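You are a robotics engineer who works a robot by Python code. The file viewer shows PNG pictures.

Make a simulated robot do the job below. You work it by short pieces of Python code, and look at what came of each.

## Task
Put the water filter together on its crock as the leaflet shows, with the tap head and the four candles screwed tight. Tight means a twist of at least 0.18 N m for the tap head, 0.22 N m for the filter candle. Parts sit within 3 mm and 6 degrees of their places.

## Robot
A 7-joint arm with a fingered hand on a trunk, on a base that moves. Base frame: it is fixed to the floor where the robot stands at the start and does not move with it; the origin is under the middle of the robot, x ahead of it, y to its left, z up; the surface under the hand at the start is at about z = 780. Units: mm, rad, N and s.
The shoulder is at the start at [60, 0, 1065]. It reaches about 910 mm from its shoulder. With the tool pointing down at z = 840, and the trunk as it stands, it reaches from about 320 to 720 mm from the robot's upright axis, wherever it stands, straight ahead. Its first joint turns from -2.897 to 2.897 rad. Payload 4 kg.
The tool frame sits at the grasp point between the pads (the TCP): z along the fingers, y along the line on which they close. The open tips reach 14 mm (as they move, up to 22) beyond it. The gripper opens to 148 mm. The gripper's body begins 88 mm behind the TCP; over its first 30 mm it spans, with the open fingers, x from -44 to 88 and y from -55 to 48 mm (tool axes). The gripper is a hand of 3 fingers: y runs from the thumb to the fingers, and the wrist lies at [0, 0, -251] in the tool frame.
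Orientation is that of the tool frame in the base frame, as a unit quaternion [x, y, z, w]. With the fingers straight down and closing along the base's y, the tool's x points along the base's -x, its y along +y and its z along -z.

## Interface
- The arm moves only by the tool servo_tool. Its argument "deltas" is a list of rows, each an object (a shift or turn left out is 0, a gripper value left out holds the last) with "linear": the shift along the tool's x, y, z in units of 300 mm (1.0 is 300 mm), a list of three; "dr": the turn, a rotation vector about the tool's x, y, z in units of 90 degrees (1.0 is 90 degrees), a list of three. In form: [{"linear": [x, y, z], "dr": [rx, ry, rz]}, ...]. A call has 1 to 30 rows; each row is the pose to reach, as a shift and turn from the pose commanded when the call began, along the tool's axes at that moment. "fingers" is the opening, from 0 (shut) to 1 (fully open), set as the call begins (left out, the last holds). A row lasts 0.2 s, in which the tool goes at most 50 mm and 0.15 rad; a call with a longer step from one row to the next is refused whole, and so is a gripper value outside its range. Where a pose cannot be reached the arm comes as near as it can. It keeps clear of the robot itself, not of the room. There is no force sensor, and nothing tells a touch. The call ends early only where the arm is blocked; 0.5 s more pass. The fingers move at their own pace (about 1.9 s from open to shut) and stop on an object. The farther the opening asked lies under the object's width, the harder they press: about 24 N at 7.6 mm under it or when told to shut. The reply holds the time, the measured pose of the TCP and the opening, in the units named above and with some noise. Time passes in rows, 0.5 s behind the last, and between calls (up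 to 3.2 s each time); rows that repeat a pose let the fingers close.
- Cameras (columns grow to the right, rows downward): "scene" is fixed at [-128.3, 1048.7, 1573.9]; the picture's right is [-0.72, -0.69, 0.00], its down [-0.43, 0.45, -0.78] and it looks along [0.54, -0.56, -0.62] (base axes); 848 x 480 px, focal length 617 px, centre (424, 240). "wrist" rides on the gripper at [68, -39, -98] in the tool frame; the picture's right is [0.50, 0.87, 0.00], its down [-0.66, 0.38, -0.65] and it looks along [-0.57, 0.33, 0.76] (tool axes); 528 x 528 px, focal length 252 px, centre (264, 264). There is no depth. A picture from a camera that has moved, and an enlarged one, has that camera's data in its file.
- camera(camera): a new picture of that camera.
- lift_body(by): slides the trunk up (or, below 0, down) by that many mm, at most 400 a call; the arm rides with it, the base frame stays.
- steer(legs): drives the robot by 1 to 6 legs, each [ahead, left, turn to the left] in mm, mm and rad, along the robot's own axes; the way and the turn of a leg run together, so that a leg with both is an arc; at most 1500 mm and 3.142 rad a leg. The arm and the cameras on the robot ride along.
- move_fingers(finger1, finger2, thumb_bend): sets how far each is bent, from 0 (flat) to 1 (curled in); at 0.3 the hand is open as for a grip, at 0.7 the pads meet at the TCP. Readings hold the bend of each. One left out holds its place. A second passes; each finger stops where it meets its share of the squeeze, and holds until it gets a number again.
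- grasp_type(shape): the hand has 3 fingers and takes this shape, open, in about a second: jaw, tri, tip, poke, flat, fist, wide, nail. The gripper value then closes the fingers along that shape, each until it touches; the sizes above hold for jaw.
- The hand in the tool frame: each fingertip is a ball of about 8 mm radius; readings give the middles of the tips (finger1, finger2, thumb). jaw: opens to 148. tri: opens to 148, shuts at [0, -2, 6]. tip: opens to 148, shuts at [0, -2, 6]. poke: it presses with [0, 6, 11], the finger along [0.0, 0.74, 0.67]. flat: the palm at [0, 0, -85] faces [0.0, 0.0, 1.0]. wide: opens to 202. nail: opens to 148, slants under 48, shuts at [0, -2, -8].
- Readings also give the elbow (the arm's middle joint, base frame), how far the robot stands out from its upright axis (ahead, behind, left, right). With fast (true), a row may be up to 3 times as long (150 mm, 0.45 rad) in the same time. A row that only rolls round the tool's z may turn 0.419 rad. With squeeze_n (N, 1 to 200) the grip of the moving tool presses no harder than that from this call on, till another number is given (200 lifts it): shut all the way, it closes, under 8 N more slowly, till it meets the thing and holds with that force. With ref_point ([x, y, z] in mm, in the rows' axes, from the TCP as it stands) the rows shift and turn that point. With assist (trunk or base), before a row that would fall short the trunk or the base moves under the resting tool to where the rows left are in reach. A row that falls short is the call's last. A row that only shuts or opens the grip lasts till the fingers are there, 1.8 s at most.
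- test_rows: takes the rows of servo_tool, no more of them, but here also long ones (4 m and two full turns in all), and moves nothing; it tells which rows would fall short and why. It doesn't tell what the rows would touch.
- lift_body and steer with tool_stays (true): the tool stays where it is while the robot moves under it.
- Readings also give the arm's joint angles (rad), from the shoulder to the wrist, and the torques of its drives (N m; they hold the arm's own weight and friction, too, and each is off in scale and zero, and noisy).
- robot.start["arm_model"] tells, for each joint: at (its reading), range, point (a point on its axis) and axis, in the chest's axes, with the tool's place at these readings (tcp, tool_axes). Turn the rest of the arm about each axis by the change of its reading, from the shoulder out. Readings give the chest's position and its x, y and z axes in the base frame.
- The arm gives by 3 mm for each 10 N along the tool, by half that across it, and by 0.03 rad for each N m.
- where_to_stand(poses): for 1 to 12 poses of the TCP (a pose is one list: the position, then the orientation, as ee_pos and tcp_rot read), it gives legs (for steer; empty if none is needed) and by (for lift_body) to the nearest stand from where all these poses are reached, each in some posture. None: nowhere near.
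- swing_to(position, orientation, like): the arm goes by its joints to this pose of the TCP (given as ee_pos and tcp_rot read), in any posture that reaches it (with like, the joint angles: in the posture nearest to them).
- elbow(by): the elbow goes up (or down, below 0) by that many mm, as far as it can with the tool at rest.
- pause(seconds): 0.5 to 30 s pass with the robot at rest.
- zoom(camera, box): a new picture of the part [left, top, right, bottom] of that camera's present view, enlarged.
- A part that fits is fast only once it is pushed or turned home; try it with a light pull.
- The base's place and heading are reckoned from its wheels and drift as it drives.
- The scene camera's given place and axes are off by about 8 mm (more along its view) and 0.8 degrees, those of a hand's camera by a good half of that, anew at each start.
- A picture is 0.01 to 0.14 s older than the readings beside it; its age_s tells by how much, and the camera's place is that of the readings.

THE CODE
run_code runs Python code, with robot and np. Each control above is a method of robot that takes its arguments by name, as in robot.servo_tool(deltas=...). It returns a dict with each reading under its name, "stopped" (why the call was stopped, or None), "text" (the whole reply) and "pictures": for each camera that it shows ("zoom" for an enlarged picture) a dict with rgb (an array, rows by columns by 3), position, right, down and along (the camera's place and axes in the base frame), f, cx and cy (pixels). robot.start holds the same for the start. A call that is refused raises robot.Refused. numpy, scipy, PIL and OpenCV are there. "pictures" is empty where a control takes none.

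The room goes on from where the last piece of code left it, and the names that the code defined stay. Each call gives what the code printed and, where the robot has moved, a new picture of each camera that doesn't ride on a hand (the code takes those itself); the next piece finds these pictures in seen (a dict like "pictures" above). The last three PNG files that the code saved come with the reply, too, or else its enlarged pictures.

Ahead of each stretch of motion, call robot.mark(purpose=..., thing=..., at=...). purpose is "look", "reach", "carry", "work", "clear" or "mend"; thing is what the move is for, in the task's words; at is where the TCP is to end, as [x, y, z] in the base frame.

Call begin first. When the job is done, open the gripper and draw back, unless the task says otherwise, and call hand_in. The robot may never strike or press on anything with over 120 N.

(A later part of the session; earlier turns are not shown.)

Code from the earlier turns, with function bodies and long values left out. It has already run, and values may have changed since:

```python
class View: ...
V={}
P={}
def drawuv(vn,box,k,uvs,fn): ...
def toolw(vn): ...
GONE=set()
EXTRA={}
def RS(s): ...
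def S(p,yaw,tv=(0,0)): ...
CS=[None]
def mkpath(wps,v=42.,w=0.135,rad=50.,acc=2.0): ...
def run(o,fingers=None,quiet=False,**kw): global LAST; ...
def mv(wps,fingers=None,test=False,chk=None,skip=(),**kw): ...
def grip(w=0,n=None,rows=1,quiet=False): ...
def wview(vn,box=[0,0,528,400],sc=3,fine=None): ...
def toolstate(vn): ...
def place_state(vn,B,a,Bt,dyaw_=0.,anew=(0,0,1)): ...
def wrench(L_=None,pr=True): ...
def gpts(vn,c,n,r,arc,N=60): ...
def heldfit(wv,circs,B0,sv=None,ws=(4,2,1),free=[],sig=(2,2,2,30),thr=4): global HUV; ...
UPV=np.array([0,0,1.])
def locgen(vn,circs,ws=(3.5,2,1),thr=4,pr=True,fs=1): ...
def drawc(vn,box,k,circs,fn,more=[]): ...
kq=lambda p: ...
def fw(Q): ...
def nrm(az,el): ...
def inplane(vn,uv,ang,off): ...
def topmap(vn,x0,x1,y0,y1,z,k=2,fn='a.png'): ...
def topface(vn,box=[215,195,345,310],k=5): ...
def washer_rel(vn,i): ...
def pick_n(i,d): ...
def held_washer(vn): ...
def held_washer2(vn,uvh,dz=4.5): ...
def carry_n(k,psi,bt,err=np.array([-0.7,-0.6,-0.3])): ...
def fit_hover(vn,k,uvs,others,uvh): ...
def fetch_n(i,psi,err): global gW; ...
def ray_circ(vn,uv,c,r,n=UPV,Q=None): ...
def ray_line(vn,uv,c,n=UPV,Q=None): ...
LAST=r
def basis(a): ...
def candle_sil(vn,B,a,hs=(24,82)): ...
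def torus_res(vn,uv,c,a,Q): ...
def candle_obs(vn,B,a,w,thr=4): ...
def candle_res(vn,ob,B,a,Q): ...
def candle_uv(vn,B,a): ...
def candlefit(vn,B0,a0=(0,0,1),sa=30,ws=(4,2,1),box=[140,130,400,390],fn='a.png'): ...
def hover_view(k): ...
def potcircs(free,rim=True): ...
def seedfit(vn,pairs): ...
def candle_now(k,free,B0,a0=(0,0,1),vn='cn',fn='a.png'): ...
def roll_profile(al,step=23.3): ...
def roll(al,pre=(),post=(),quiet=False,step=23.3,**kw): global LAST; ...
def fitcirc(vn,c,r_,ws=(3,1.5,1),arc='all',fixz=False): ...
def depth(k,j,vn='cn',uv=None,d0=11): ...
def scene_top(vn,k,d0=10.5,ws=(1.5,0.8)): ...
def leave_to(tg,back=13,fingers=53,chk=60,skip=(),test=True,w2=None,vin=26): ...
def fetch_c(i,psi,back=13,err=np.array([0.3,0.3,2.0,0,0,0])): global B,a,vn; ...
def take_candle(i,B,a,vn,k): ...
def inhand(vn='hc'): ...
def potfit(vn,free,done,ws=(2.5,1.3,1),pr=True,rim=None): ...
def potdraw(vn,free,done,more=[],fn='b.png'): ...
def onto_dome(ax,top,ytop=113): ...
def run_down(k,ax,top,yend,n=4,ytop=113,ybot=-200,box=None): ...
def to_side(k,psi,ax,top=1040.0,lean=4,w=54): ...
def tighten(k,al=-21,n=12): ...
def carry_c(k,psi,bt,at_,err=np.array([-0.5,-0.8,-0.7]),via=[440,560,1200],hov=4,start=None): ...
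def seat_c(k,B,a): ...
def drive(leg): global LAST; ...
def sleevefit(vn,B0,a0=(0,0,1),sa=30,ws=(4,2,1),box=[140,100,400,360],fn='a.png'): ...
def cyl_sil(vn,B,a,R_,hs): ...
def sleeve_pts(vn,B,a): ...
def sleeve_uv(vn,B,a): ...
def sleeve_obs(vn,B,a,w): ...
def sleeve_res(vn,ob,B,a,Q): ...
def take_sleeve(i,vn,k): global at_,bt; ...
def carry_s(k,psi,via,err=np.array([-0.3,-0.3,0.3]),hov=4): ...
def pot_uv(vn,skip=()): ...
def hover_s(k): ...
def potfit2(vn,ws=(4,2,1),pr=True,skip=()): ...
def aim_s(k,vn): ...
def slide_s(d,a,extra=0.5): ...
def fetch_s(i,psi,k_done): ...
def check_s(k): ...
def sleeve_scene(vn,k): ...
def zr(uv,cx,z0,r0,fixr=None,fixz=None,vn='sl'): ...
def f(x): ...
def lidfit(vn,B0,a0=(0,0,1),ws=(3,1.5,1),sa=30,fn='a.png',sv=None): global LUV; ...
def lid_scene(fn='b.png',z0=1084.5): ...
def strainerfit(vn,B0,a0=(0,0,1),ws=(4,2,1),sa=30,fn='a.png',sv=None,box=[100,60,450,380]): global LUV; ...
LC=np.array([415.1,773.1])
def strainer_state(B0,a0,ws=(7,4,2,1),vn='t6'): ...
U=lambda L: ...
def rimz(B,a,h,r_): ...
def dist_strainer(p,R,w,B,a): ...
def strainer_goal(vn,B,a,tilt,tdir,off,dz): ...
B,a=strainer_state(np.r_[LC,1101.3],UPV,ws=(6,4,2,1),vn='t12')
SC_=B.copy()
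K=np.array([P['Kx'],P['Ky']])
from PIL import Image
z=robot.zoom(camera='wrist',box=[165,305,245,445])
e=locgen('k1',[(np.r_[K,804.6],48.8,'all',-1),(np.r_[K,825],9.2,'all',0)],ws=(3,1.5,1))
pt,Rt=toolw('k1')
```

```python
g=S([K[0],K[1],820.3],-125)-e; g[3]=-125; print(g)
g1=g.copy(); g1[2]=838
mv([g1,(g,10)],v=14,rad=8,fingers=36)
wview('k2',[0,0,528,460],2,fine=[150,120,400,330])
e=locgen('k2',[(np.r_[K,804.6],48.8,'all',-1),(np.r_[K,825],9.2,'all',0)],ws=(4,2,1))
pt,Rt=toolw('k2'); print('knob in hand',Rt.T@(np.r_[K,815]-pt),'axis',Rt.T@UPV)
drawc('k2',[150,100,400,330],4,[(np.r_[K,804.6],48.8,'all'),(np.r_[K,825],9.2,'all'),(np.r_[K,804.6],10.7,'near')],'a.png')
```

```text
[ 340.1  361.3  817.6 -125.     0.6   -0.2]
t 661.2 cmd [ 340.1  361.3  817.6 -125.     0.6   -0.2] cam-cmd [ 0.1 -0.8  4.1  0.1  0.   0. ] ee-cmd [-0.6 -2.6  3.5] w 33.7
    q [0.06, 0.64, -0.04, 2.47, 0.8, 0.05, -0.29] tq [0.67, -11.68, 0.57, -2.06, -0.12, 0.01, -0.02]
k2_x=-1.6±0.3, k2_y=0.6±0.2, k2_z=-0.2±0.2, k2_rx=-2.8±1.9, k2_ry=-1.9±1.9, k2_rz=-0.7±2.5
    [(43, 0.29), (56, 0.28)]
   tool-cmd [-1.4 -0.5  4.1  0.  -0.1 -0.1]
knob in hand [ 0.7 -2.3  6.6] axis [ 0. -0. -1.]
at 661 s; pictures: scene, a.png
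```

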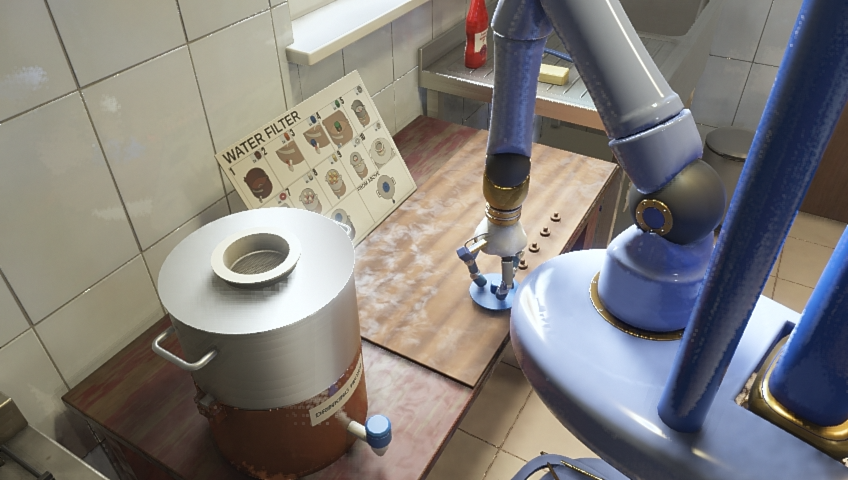

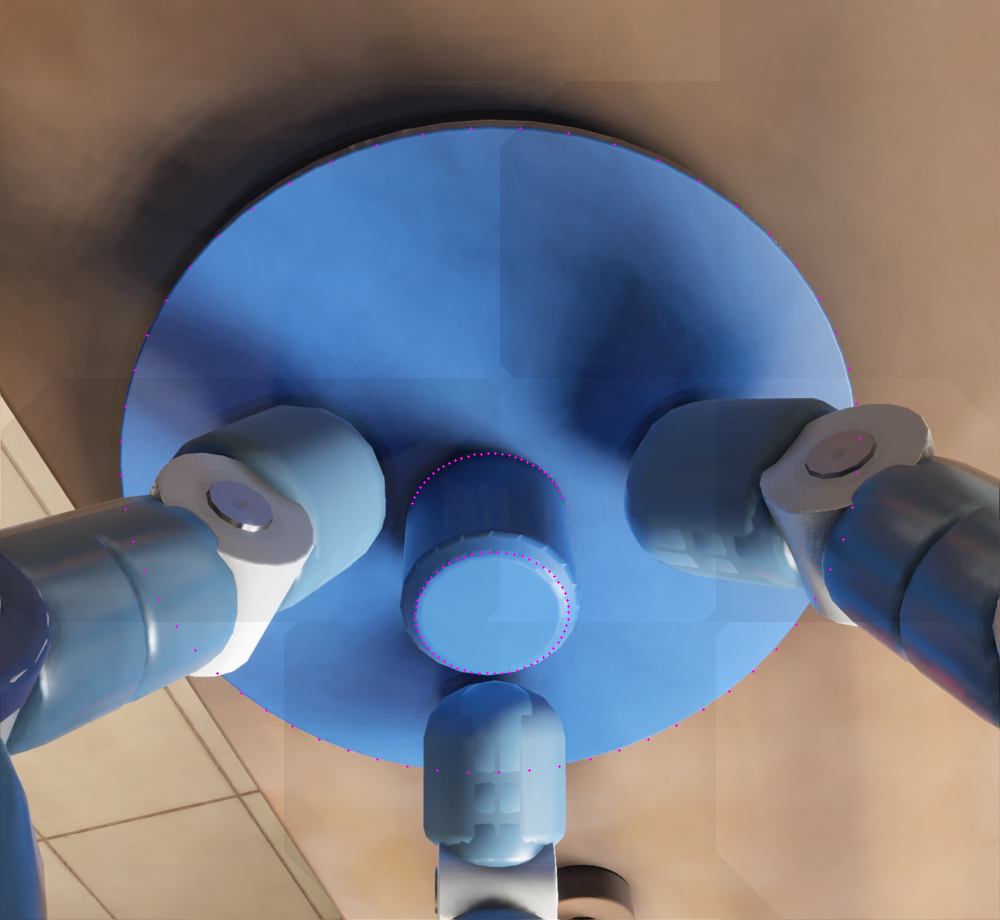

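```python
g=CS[0].copy(); g[:3]+=Rt@np.array([0.3,-1.2,1.5])
run([g,g],fingers=0,squeeze_n=12); grip(0,12); wrench()
robot.mark(purpose='carry',thing='cap',at=[414.2,773.1,1121.])
g2=g.copy(); g2[2]+=35
mv([g2],v=18); wrench()
wview('k3',[0,0,528,460],2,fine=[150,120,400,330])
V['sk']=View('scene',1); V['sk'].cover([460,250,535,320],6)
pt,Rt=toolw('k3')
B0=pt+Rt@np.array([0.4,-1,15.6])
B,a=heldfit('k3',[(0,48.8,'all',None),(20.4,9.2,'all',None)],B0,ws=(5,3,1.5,1))
print('in hand',Rt.T@(B-pt),Rt.T@a)
drawuv('k3',[150,100,400,330],4,HUV['k3'],'a.png')
drawuv('sk',[460,250,535,320],10,[gpts('sk',B,a,48.8,'all')[0]],'b.png')
```

```text
t 662.1 cmd [ 339.3  362.3  816.1 -125.     0.6   -0.2] cam-cmd [-0.4 -1.1  3.6 -0.  -0.1  0. ] ee-cmd [-0.5 -1.7  2.7] w 14.9
    q [0.07, 0.64, -0.03, 2.47, 0.8, 0.04, -0.29] tq [0.65, -11.6, 0.14, -1.72, -0.03, 0.0, -0.01]
t 662.4 cmd [ 339.3  362.3  816.1 -125.     0.6   -0.2] cam-cmd [-0.3 -1.2  3.1 -0.  -0.1  0. ] ee-cmd [ 0.2 -2.6  2.1] w 16.8
    q [0.07, 0.64, -0.03, 2.47, 0.8, 0.04, -0.29] tq [0.41, -12.64, 0.2, -1.8, -0.08, 0.05, 0.0]
    tips [ 13.9   8.3   5.4 -15.    8.6   6.3   0.7 -16.7   5.2]
   load by hand: F [ 1.1 -0.4 -2.1] M [0.18, 0.17, 0.01] res [0.01, 0.43, -0.11, -0.39, 0.01, 0.01, -0.0]
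t 663.6 cmd [ 339.3  362.3  851.1 -125.     0.6   -0.2] cam-cmd [-0.3  0.1  2.4  0.1 -0.1  0. ] ee-cmd [-0.1 -2.5  2. ] w 16.8
    q [-0.1, 0.53, -0.22, 2.49, 0.76, 0.18, -0.22] tq [0.15, -10.84, -0.59, -1.99, -0.14, 0.16, 0.03]
   load by hand: F [ 1.1 -0.3 -2.3] M [-0.0, 0.53, -0.01] res [-0.25, 1.01, -0.37, -0.04, -0.06, 0.12, 0.03]
Bx=339.4±0.0, By=361.5±0.1, Bz=838.8±0.1, ax=7.9±2.5, ay=-3.9±2.5
    [('k3', 44, 0.2), ('k3', 55, 0.2)]
in hand [-0.6  0.9 14.6] [ 0.  0. -1.]
at 664 s; pictures: scene, a.png, b.png
```

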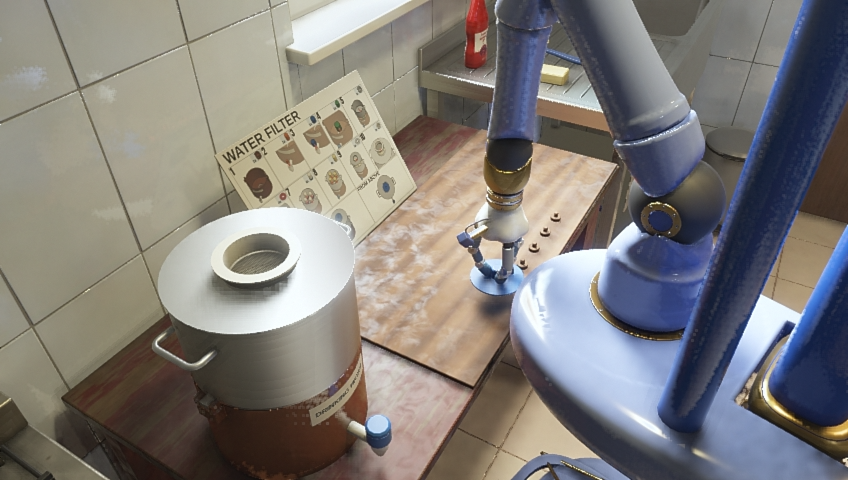

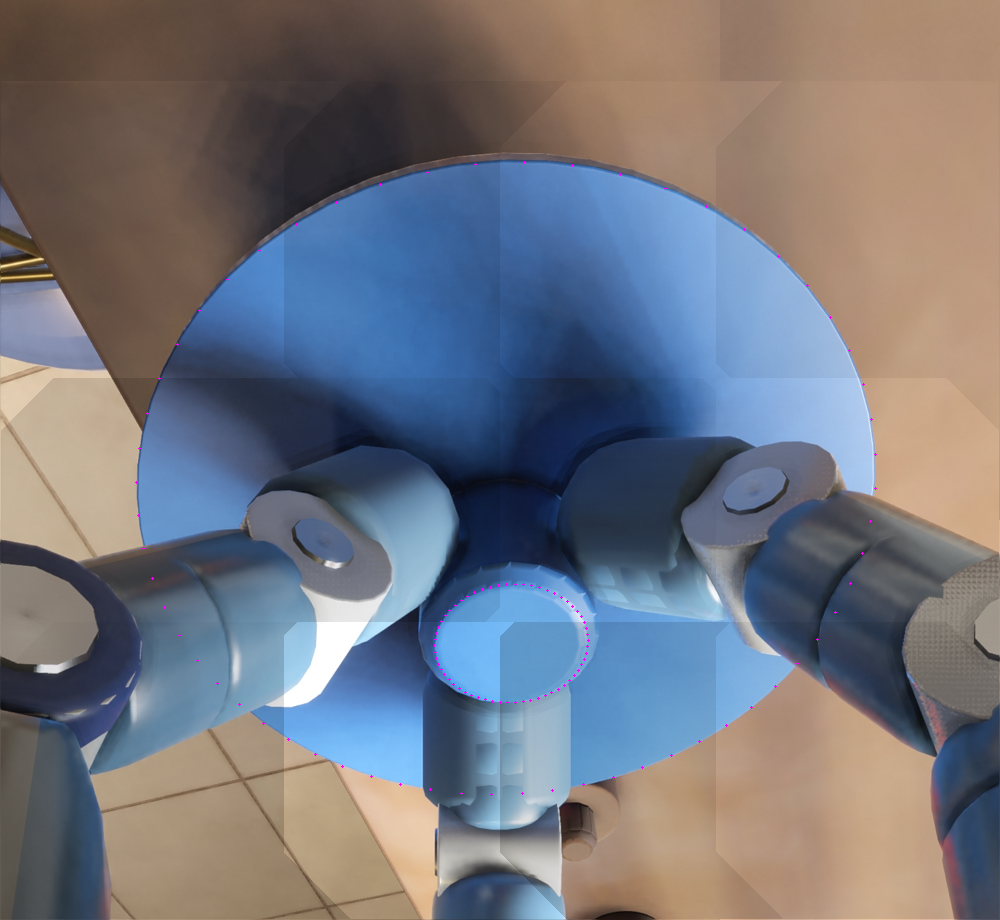

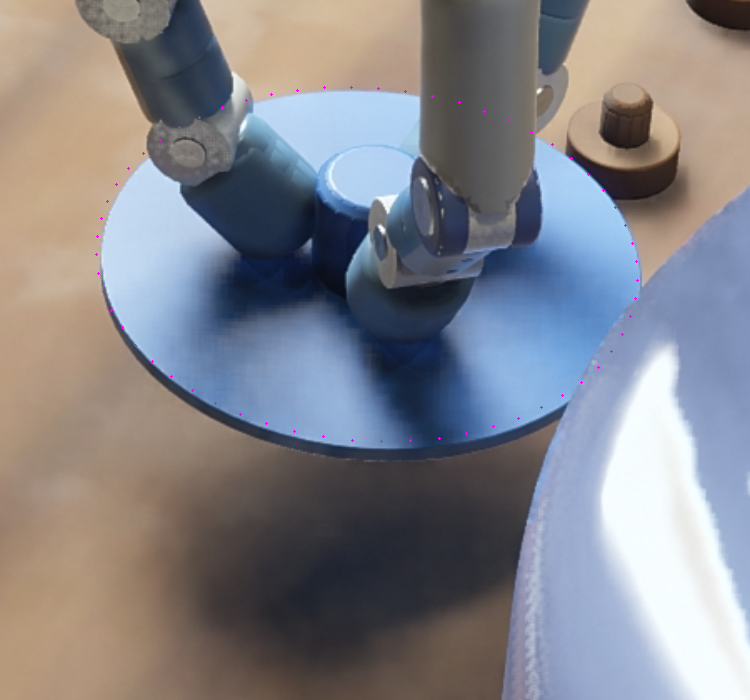

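```python
capB=Rt.T@(B-pt); capA=Rt.T@a
yw=-110
R_=RS(S([0,0,0],yw)); tcp=np.r_[SC_[:2],1101.6+3.6+7.7+7]-R_@capB; print(tcp)
g=S(tcp+[0.5,0.5,-0.5],yw)
g1=g.copy(); g1[2]=1160
wps=[S([348,395,985],-122),S([385,535,1170],-116),g1,(g,14)]
o=mkpath(wps,rad=[70,70,22]); print(o[:,:3].round())
robot.mark(purpose='carry',thing='cap',at=[float(tcp[0]),float(tcp[1]),1120.])
mv(wps,rad=[70,70,22]); wrench()
def cap_state(vn,B0,ws=(5,3,1.5,1)):
    wview(vn,[0,0,528,460],2,fine=[150,120,400,330]); e=locgen(vn,[(np.r_[LC,1084.5],120.5,'all',0)]*2,ws=(6,3,1.5,1),pr=False)
    V['sx']=View('scene',1); V['sx'].cover([185,180,325,310],5)
    pt,Rt=toolw(vn); B0=pt+Rt@capB if B0 is None else B0
    B,a=heldfit(vn,[(0,48.8,'all','all'),(20.4,9.2,'all',None)],B0,sv='sx',ws=ws)
    print('disc top - strainer',B-SC_,'skirt bottom',B-11.3*a-SC_,'tilt',a[:2]*57.3,'in hand',Rt.T@(B-pt))
    drawc(vn,[0,0,528,460],2,[(np.r_[LC,1084.5],120.5,'all'),(SC_,55,'all')],'a.png',more=HUV[vn])
    drawuv('sx',[185,180,325,310],7,[gpts('sx',B,a,48.8,'all')[0],gpts('sx',SC_,UPV,55,'all')[0],gpts('sx',SC_,UPV,40.4,'near')[0]],'b.png')
    return B,a
B,a=cap_state('k4',None)
```

```text
[ 413.5  774.  1134.5]
[[ 340.  365.  861.]
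 [ 342.  372.  891.]
 [ 345.  382.  932.]
 [ 348.  396.  971.]
 [ 353.  415. 1007.]
 [ 359.  438. 1041.]
 [ 366.  463. 1074.]
 [ 372.  487. 1107.]
 [ 379.  514. 1138.]
 [ 386.  549. 1159.]
 [ 392.  590. 1167.]
 [ 397.  631. 1166.]
 [ 402.  672. 1164.]
 [ 407.  713. 1163.]
 [ 412.  754. 1161.]
 [ 414.  774. 1148.]
 [ 414.  775. 1138.]
 [ 414.  775. 1134.]]
t 667.7 cmd [ 414.   774.5 1134.  -110.     0.     0. ] cam-cmd [-0.1  1.3  1.9 -0.  -0.   0.1] ee-cmd [ 1.2  0.1 -0.2] w 16.7
    q [-1.12, 0.56, -0.46, 1.25, 0.25, 1.38, 1.02] tq [0.17, -16.96, -1.27, -6.15, -0.07, 0.04, 0.0]
   load by hand: F [-1.  -0.7  0.7] M [0.17, -0.25, 0.0] res [-0.23, -0.83, -0.01, -0.1, 0.01, 0.01, -0.0]
   tool-cmd [ 0.6  0.1  0.6  0.  -0.1  0.1]
Bx=415.5±0.1, By=773.3±0.1, Bz=1119.9±0.1, ax=10.9±1.8, ay=-12.0±1.8
    [('k4', 44, 0.15), ('sx', 50, 0.13), ('k4', 46, 0.41)]
disc top - strainer [ 1.4  0.2 18.3] skirt bottom [1.3 0.4 7. ] tilt [ 0.6 -0.7] in hand [-0.9  1.3 14.7]
at 668 s; pictures: scene, a.png, b.png
```

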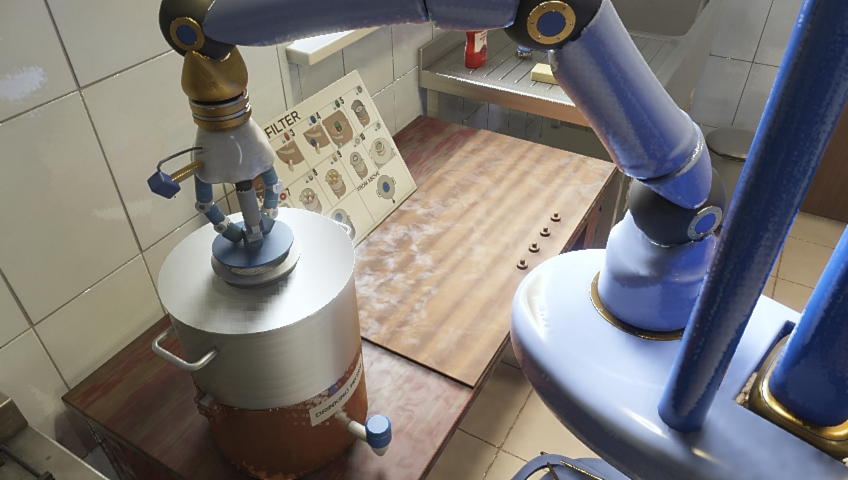

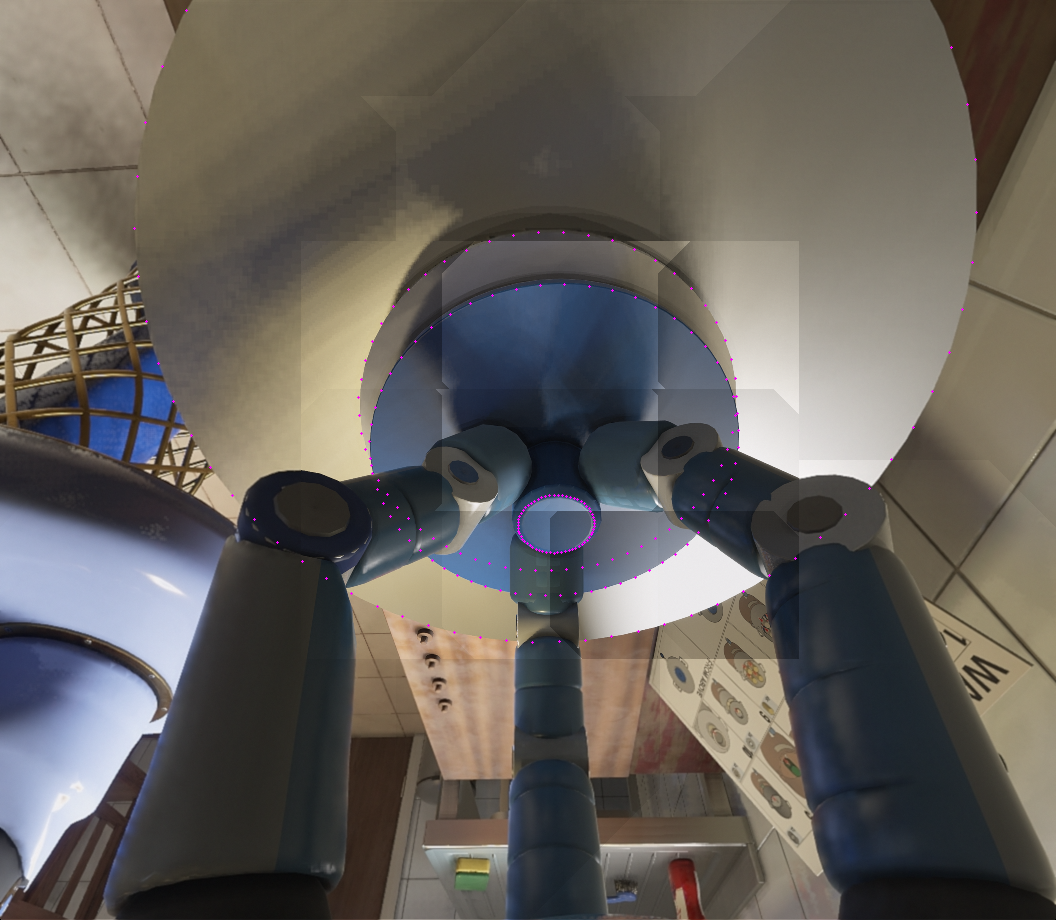

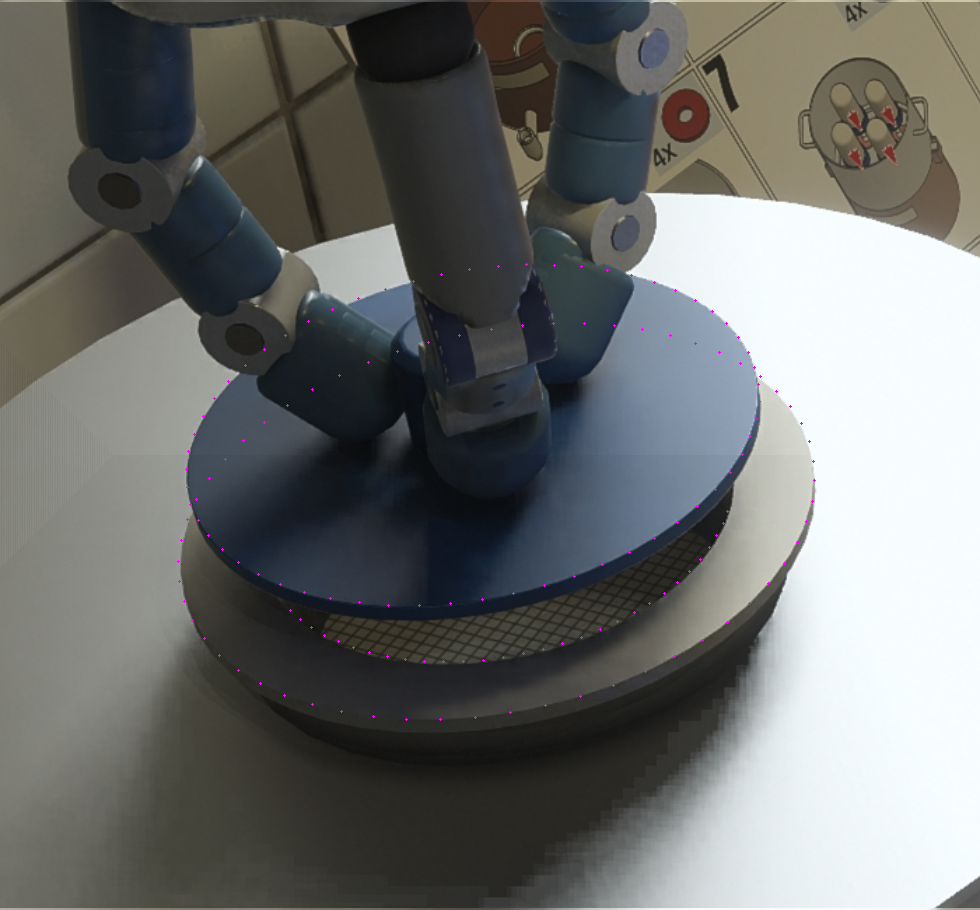

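```python
want,err=place_state('k4',B,a,SC_+[0,0,11.3+1.2]); g=want-err
g[:2]+=np.array([0.3,0.0]); print(g)
mv([g],v=4); wrench()
B,a=cap_state('k5',None,ws=(3,1.5,1))
```

```text
[ 412.8  774.5 1128.2 -110.    -0.7   -0.6]
t 668.8 cmd [ 412.8  774.5 1128.2 -110.    -0.7   -0.6] cam-cmd [-1.2  1.4  3.2 -0.  -0.2  0. ] ee-cmd [-0.3 -0.3  1.4] w 16.8
    q [-1.14, 0.56, -0.46, 1.28, 0.23, 1.36, 1.04] tq [0.61, -16.09, -1.51, -5.99, -0.05, 0.03, -0.06]
   load by hand: F [ 0.4 -0.5 -0. ] M [0.17, 0.14, 0.06] res [0.21, -0.06, -0.22, 0.05, 0.06, -0.0, -0.06]
   tool-cmd [-0.6 -0.3  0.4 -0.  -0.3  0. ]
Bx=413.4±0.1, By=772.7±0.1, Bz=1113.9±0.1, ax=2.6±1.9, ay=5.7±1.9
    [('k5', 44, 0.16), ('sx', 51, 0.12), ('k5', 44, 0.4)]
disc top - strainer [-0.8 -0.4 12.3] skirt bottom [-0.8 -0.5  1. ] tilt [0.1 0.3] in hand [-0.8  1.4 14.7]
at 669 s; pictures: scene, a.png, b.png
```

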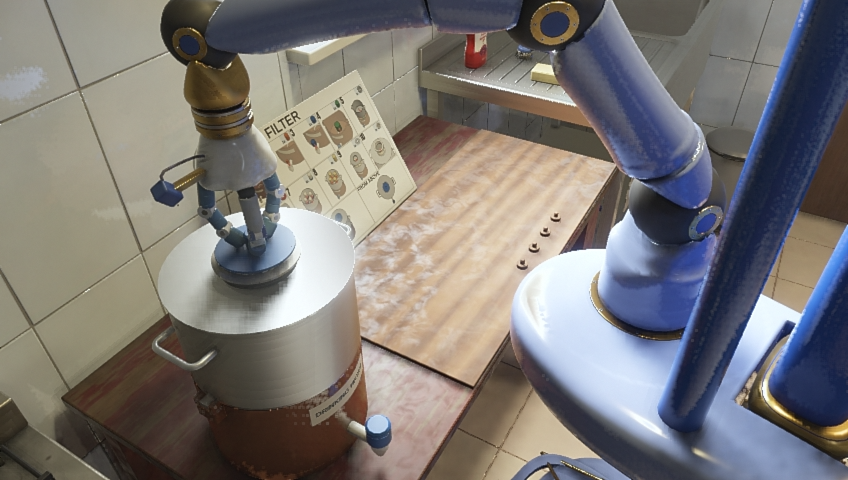

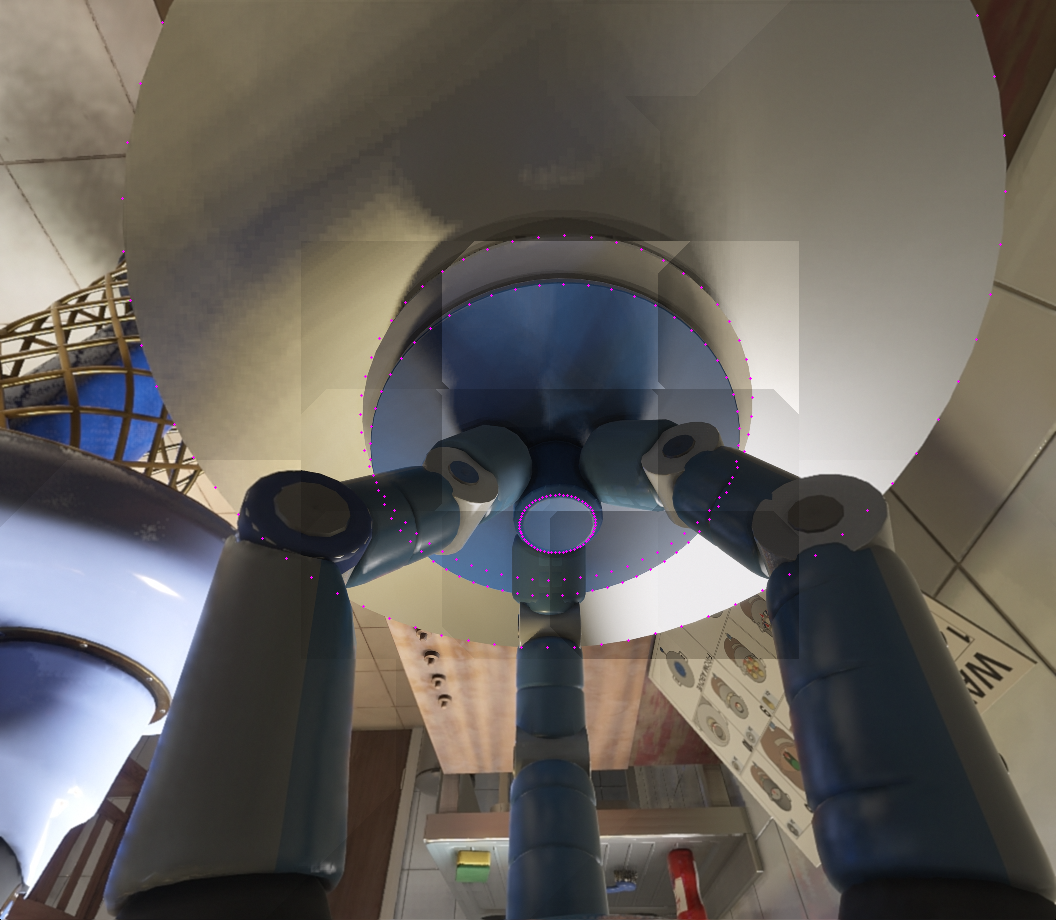

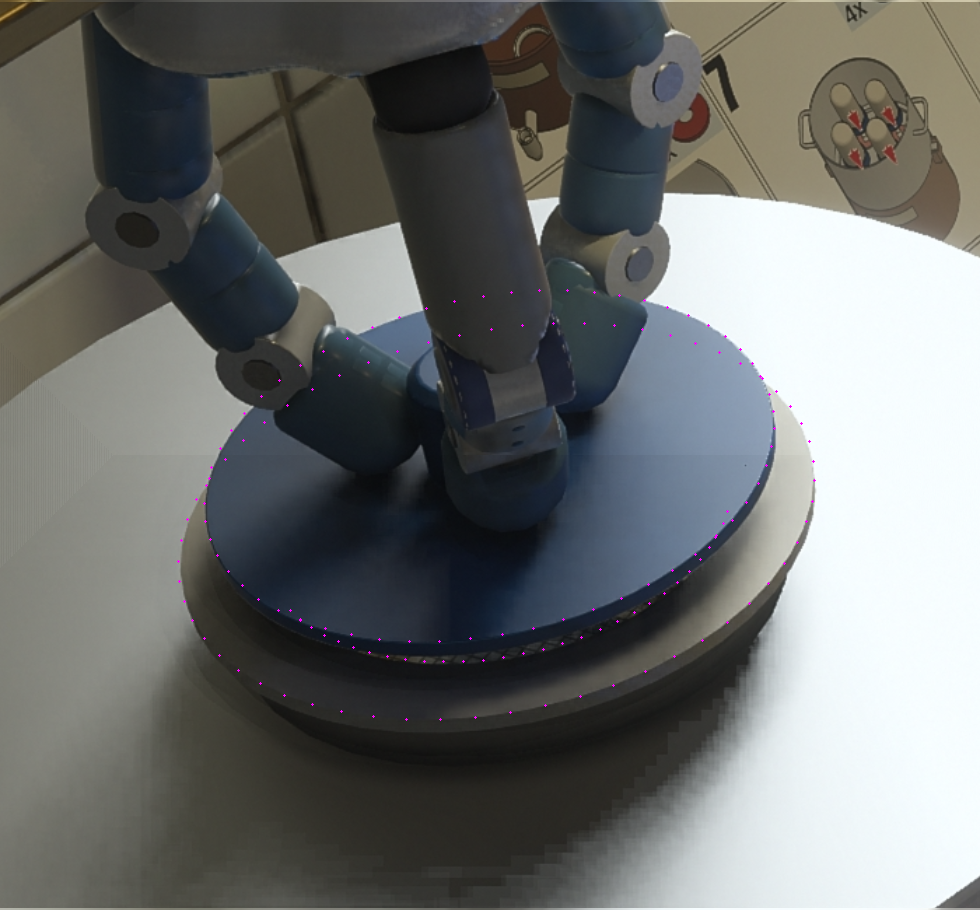

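```python
g=CS[0].copy(); g[:3]+=[0.6,0.4,-0.6]; g2=g.copy(); g2[2]-=3.6
mv([g,g2],v=2,rad=0.5); w=wrench()
if w[2]>-4:
    g3=g2.copy(); g3[2]-=4.3
    mv([g3],v=3); w=wrench()
B,a=cap_state('k6',None,ws=(3,1.5,1))
```

```text
t 670.3 cmd [ 413.4  774.9 1124.  -110.    -0.7   -0.6] cam-cmd [-1.6  1.   2.7  0.  -0.3 -0. ] ee-cmd [-1.9 -0.5  0. ] w 16.8
    q [-1.14, 0.56, -0.46, 1.29, 0.23, 1.35, 1.04] tq [-0.03, -17.0, -1.27, -6.05, -0.13, 0.01, 0.02]
   load by hand: F [-1.6 -0.8  0.6] M [0.2, -0.42, -0.01] res [-0.43, -0.92, 0.03, -0.02, -0.02, -0.02, 0.02]
t 671.1 cmd [ 413.4  774.9 1119.7 -110.    -0.7   -0.6] cam-cmd [-0.1  1.2  1.1  0.  -0.1 -0. ] ee-cmd [-1.7 -0.7 -0.1] w 16.7
    q [-1.13, 0.57, -0.46, 1.3, 0.23, 1.34, 1.03] tq [0.22, -16.75, -1.28, -6.15, -0.07, -0.02, 0.01]
   load by hand: F [-0.7 -0.3  0.6] M [0.15, -0.18, -0.0] res [-0.18, -0.64, 0.03, -0.13, 0.04, -0.06, 0.01]
   tool-cmd [-0.5 -0.6 -0.4  0.  -0.2 -0. ]
Bx=414.2±0.1, By=772.9±0.1, Bz=1104.7±0.1, ax=-1.4±1.7, ay=-4.6±1.8
    [('k6', 45, 0.15), ('sx', 53, 0.12), ('k6', 47, 0.4)]
disc top - strainer [ 0.  -0.2  3.1] skirt bottom [ 0.  -0.1 -8.2] tilt [-0.1 -0.3] in hand [-0.7  1.5 14.7]
at 671 s; pictures: scene, a.png, b.png
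```

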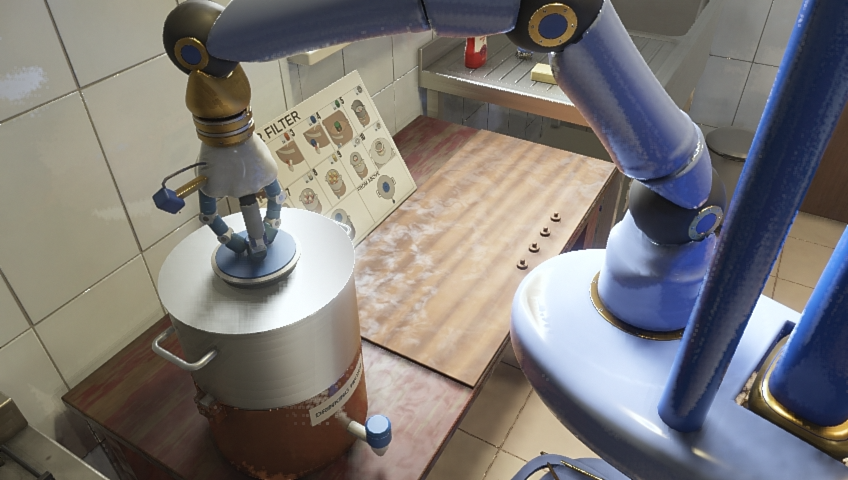

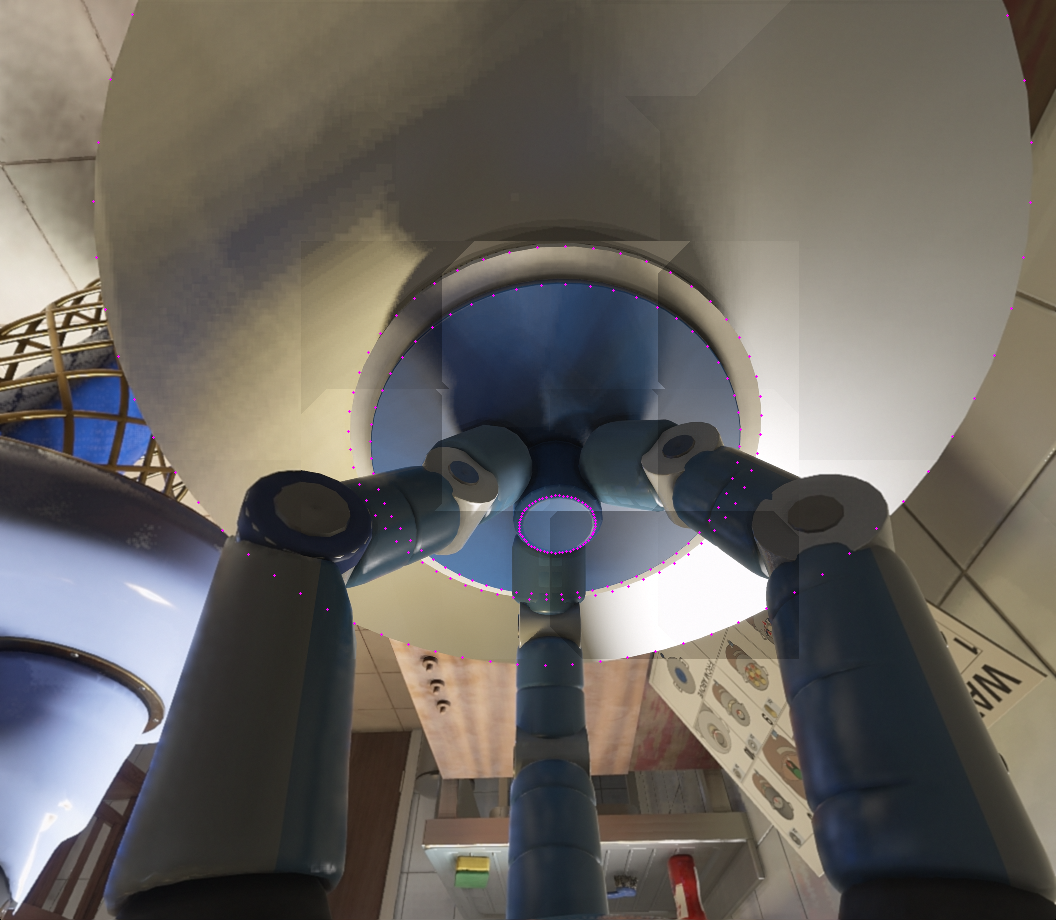

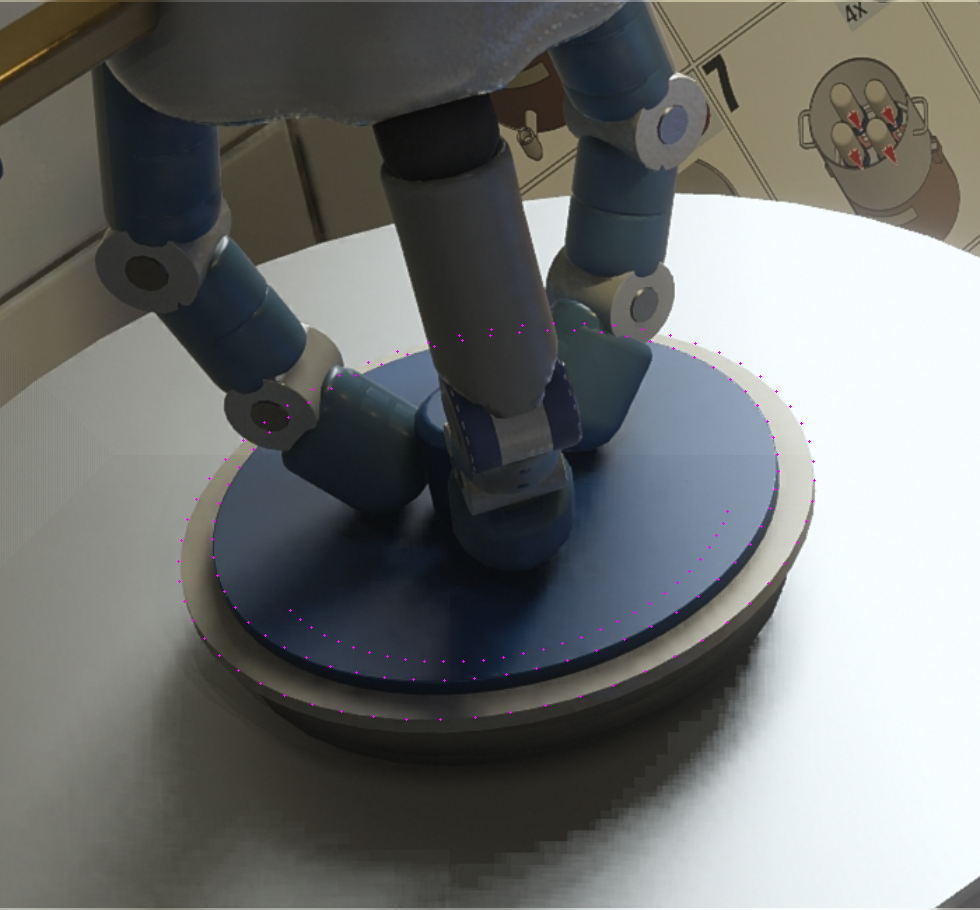

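```python
g=CS[0].copy(); g[2]-=1.8
robot.mark(purpose='work',thing='cap',at=[float(x) for x in g[:3]])
mv([g],v=2); w=wrench()
B,a=cap_state('k7',None,ws=(3,1.5,1))
```

```text
t 672.0 cmd [ 413.4  774.9 1117.9 -110.    -0.7   -0.6] cam-cmd [-0.7  0.8  2.  -0.  -0.1 -0. ] ee-cmd [-0.8 -1.6  1.8] w 16.4
    q [-1.14, 0.56, -0.46, 1.3, 0.23, 1.33, 1.03] tq [0.18, -14.91, -1.06, -5.15, -0.01, 0.07, -0.03]
   load by hand: F [-0.5 -0.2 -2.6] M [0.1, -0.03, 0.03] res [-0.22, 1.16, 0.24, 0.87, 0.1, 0.04, -0.03]
   tool-cmd [-1.1 -1.1  1.  -0.  -0.2 -0. ]
Bx=413.7±0.1, By=772.5±0.1, Bz=1104.4±0.1, ax=-2.5±1.8, ay=-6.5±1.8
    [('k7', 44, 0.19), ('sx', 52, 0.12), ('k7', 49, 0.41)]
disc top - strainer [-0.5 -0.6  2.8] skirt bottom [-0.5 -0.5 -8.5] tilt [-0.1 -0.4] in hand [-0.6  1.6 14.5]
at 672 s; pictures: scene, a.png, b.png
```

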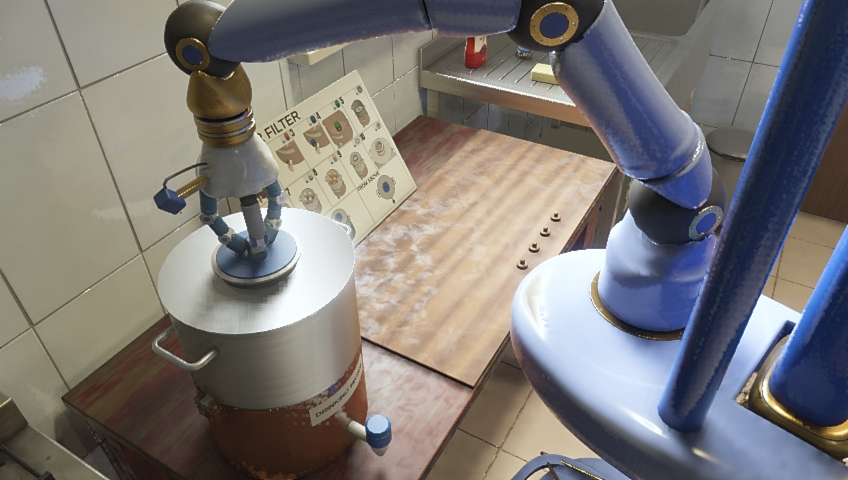

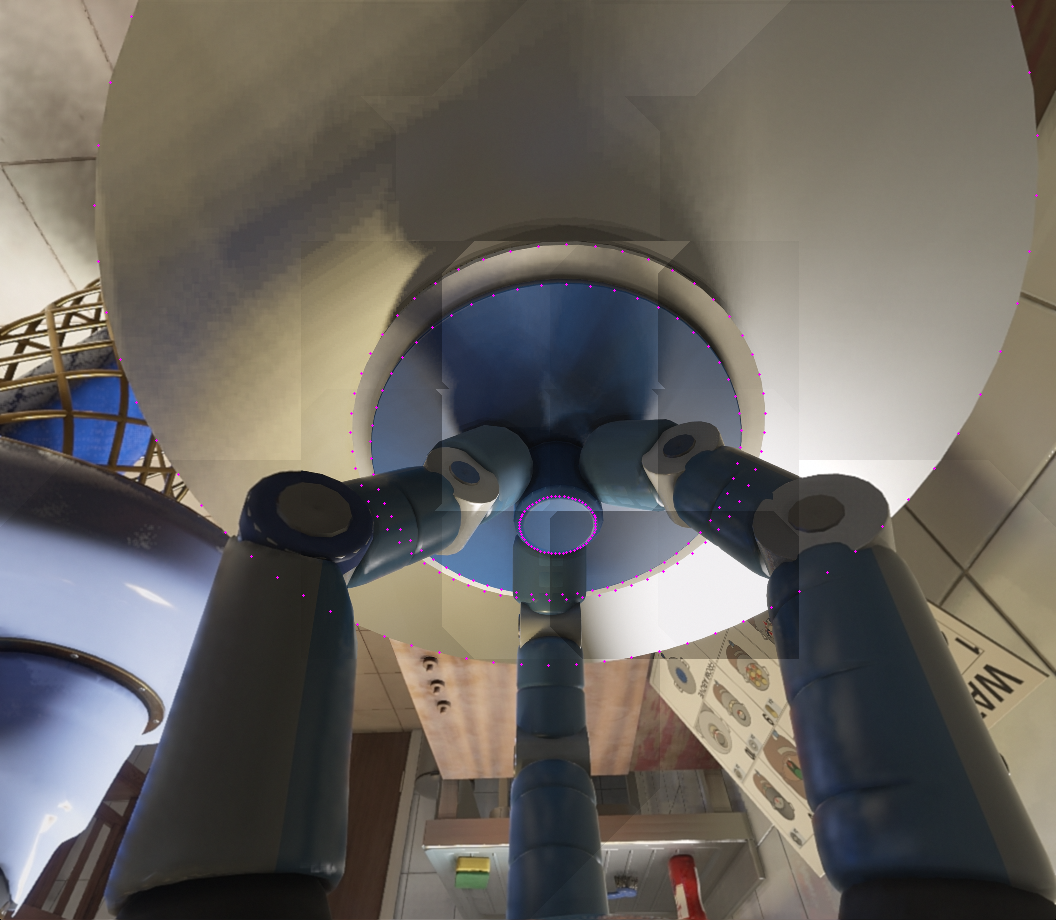

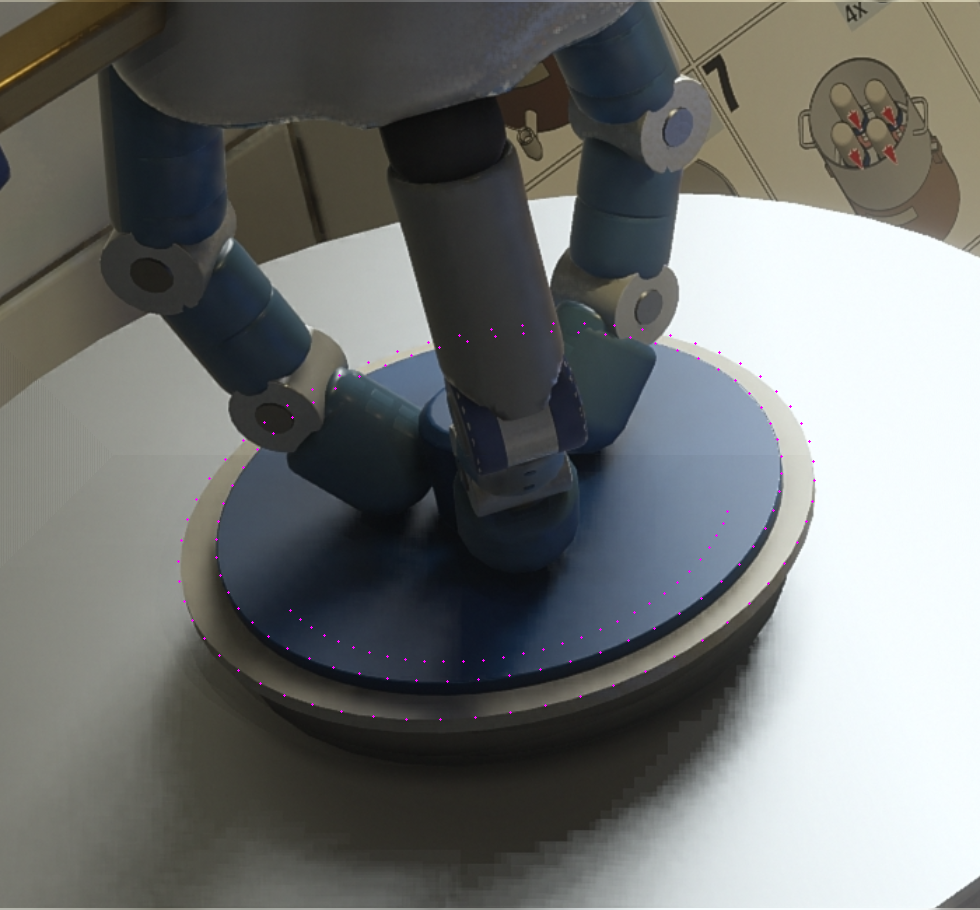

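```python
g=CS[0].copy(); g[:3]+=[1.7,0.9,1.0]
robot.mark(purpose='carry',thing='cap',at=[float(x) for x in g[:3]])
mv([g],v=1.5); w=wrench()
B,a=cap_state('k8',None,ws=(3,1.5,1))
print('cap - crock',B[:2]-[P['Rx'],P['Ry']])
print(fitcirc('k8',SC_,55,arc='near',fixz=True),fitcirc('sx',SC_,55,ws=(1.2,0.7),fixz=True))
```

```text
t 672.7 cmd [ 415.1  775.8 1118.9 -110.    -0.7   -0.6] cam-cmd [-1.8  0.5  1.3 -0.1 -0.2  0.1] ee-cmd [-0.3 -1.4  0.7] w 16.4
    q [-1.13, 0.57, -0.46, 1.29, 0.23, 1.34, 1.03] tq [0.21, -16.37, -1.6, -6.24, -0.03, 0.02, 0.0]
   load by hand: F [0.1 0.1 0.6] M [0.03, 0.05, 0.0] res [-0.19, -0.19, -0.29, -0.22, 0.08, -0.01, -0.0]
   tool-cmd [-0.6 -1.   0.3 -0.  -0.2 -0. ]
Bx=415.9±0.1, By=773.5±0.1, Bz=1104.7±0.1, ax=-2.3±1.7, ay=-2.5±1.8
    [('k8', 45, 0.16), ('sx', 52, 0.08), ('k8', 49, 0.29)]
disc top - strainer [1.8 0.4 3.1] skirt bottom [ 1.8  0.4 -8.2] tilt [-0.1 -0.1] in hand [-0.6  1.6 14.6]
cap - crock [ 0.1 -0.4]
(array([ 415.1,  773.2, 1101.6]), 29, 0.19) (array([ 414.8,  773.3, 1101.6]), 49, 0.19)
at 673 s; pictures: scene, a.png, b.png
```

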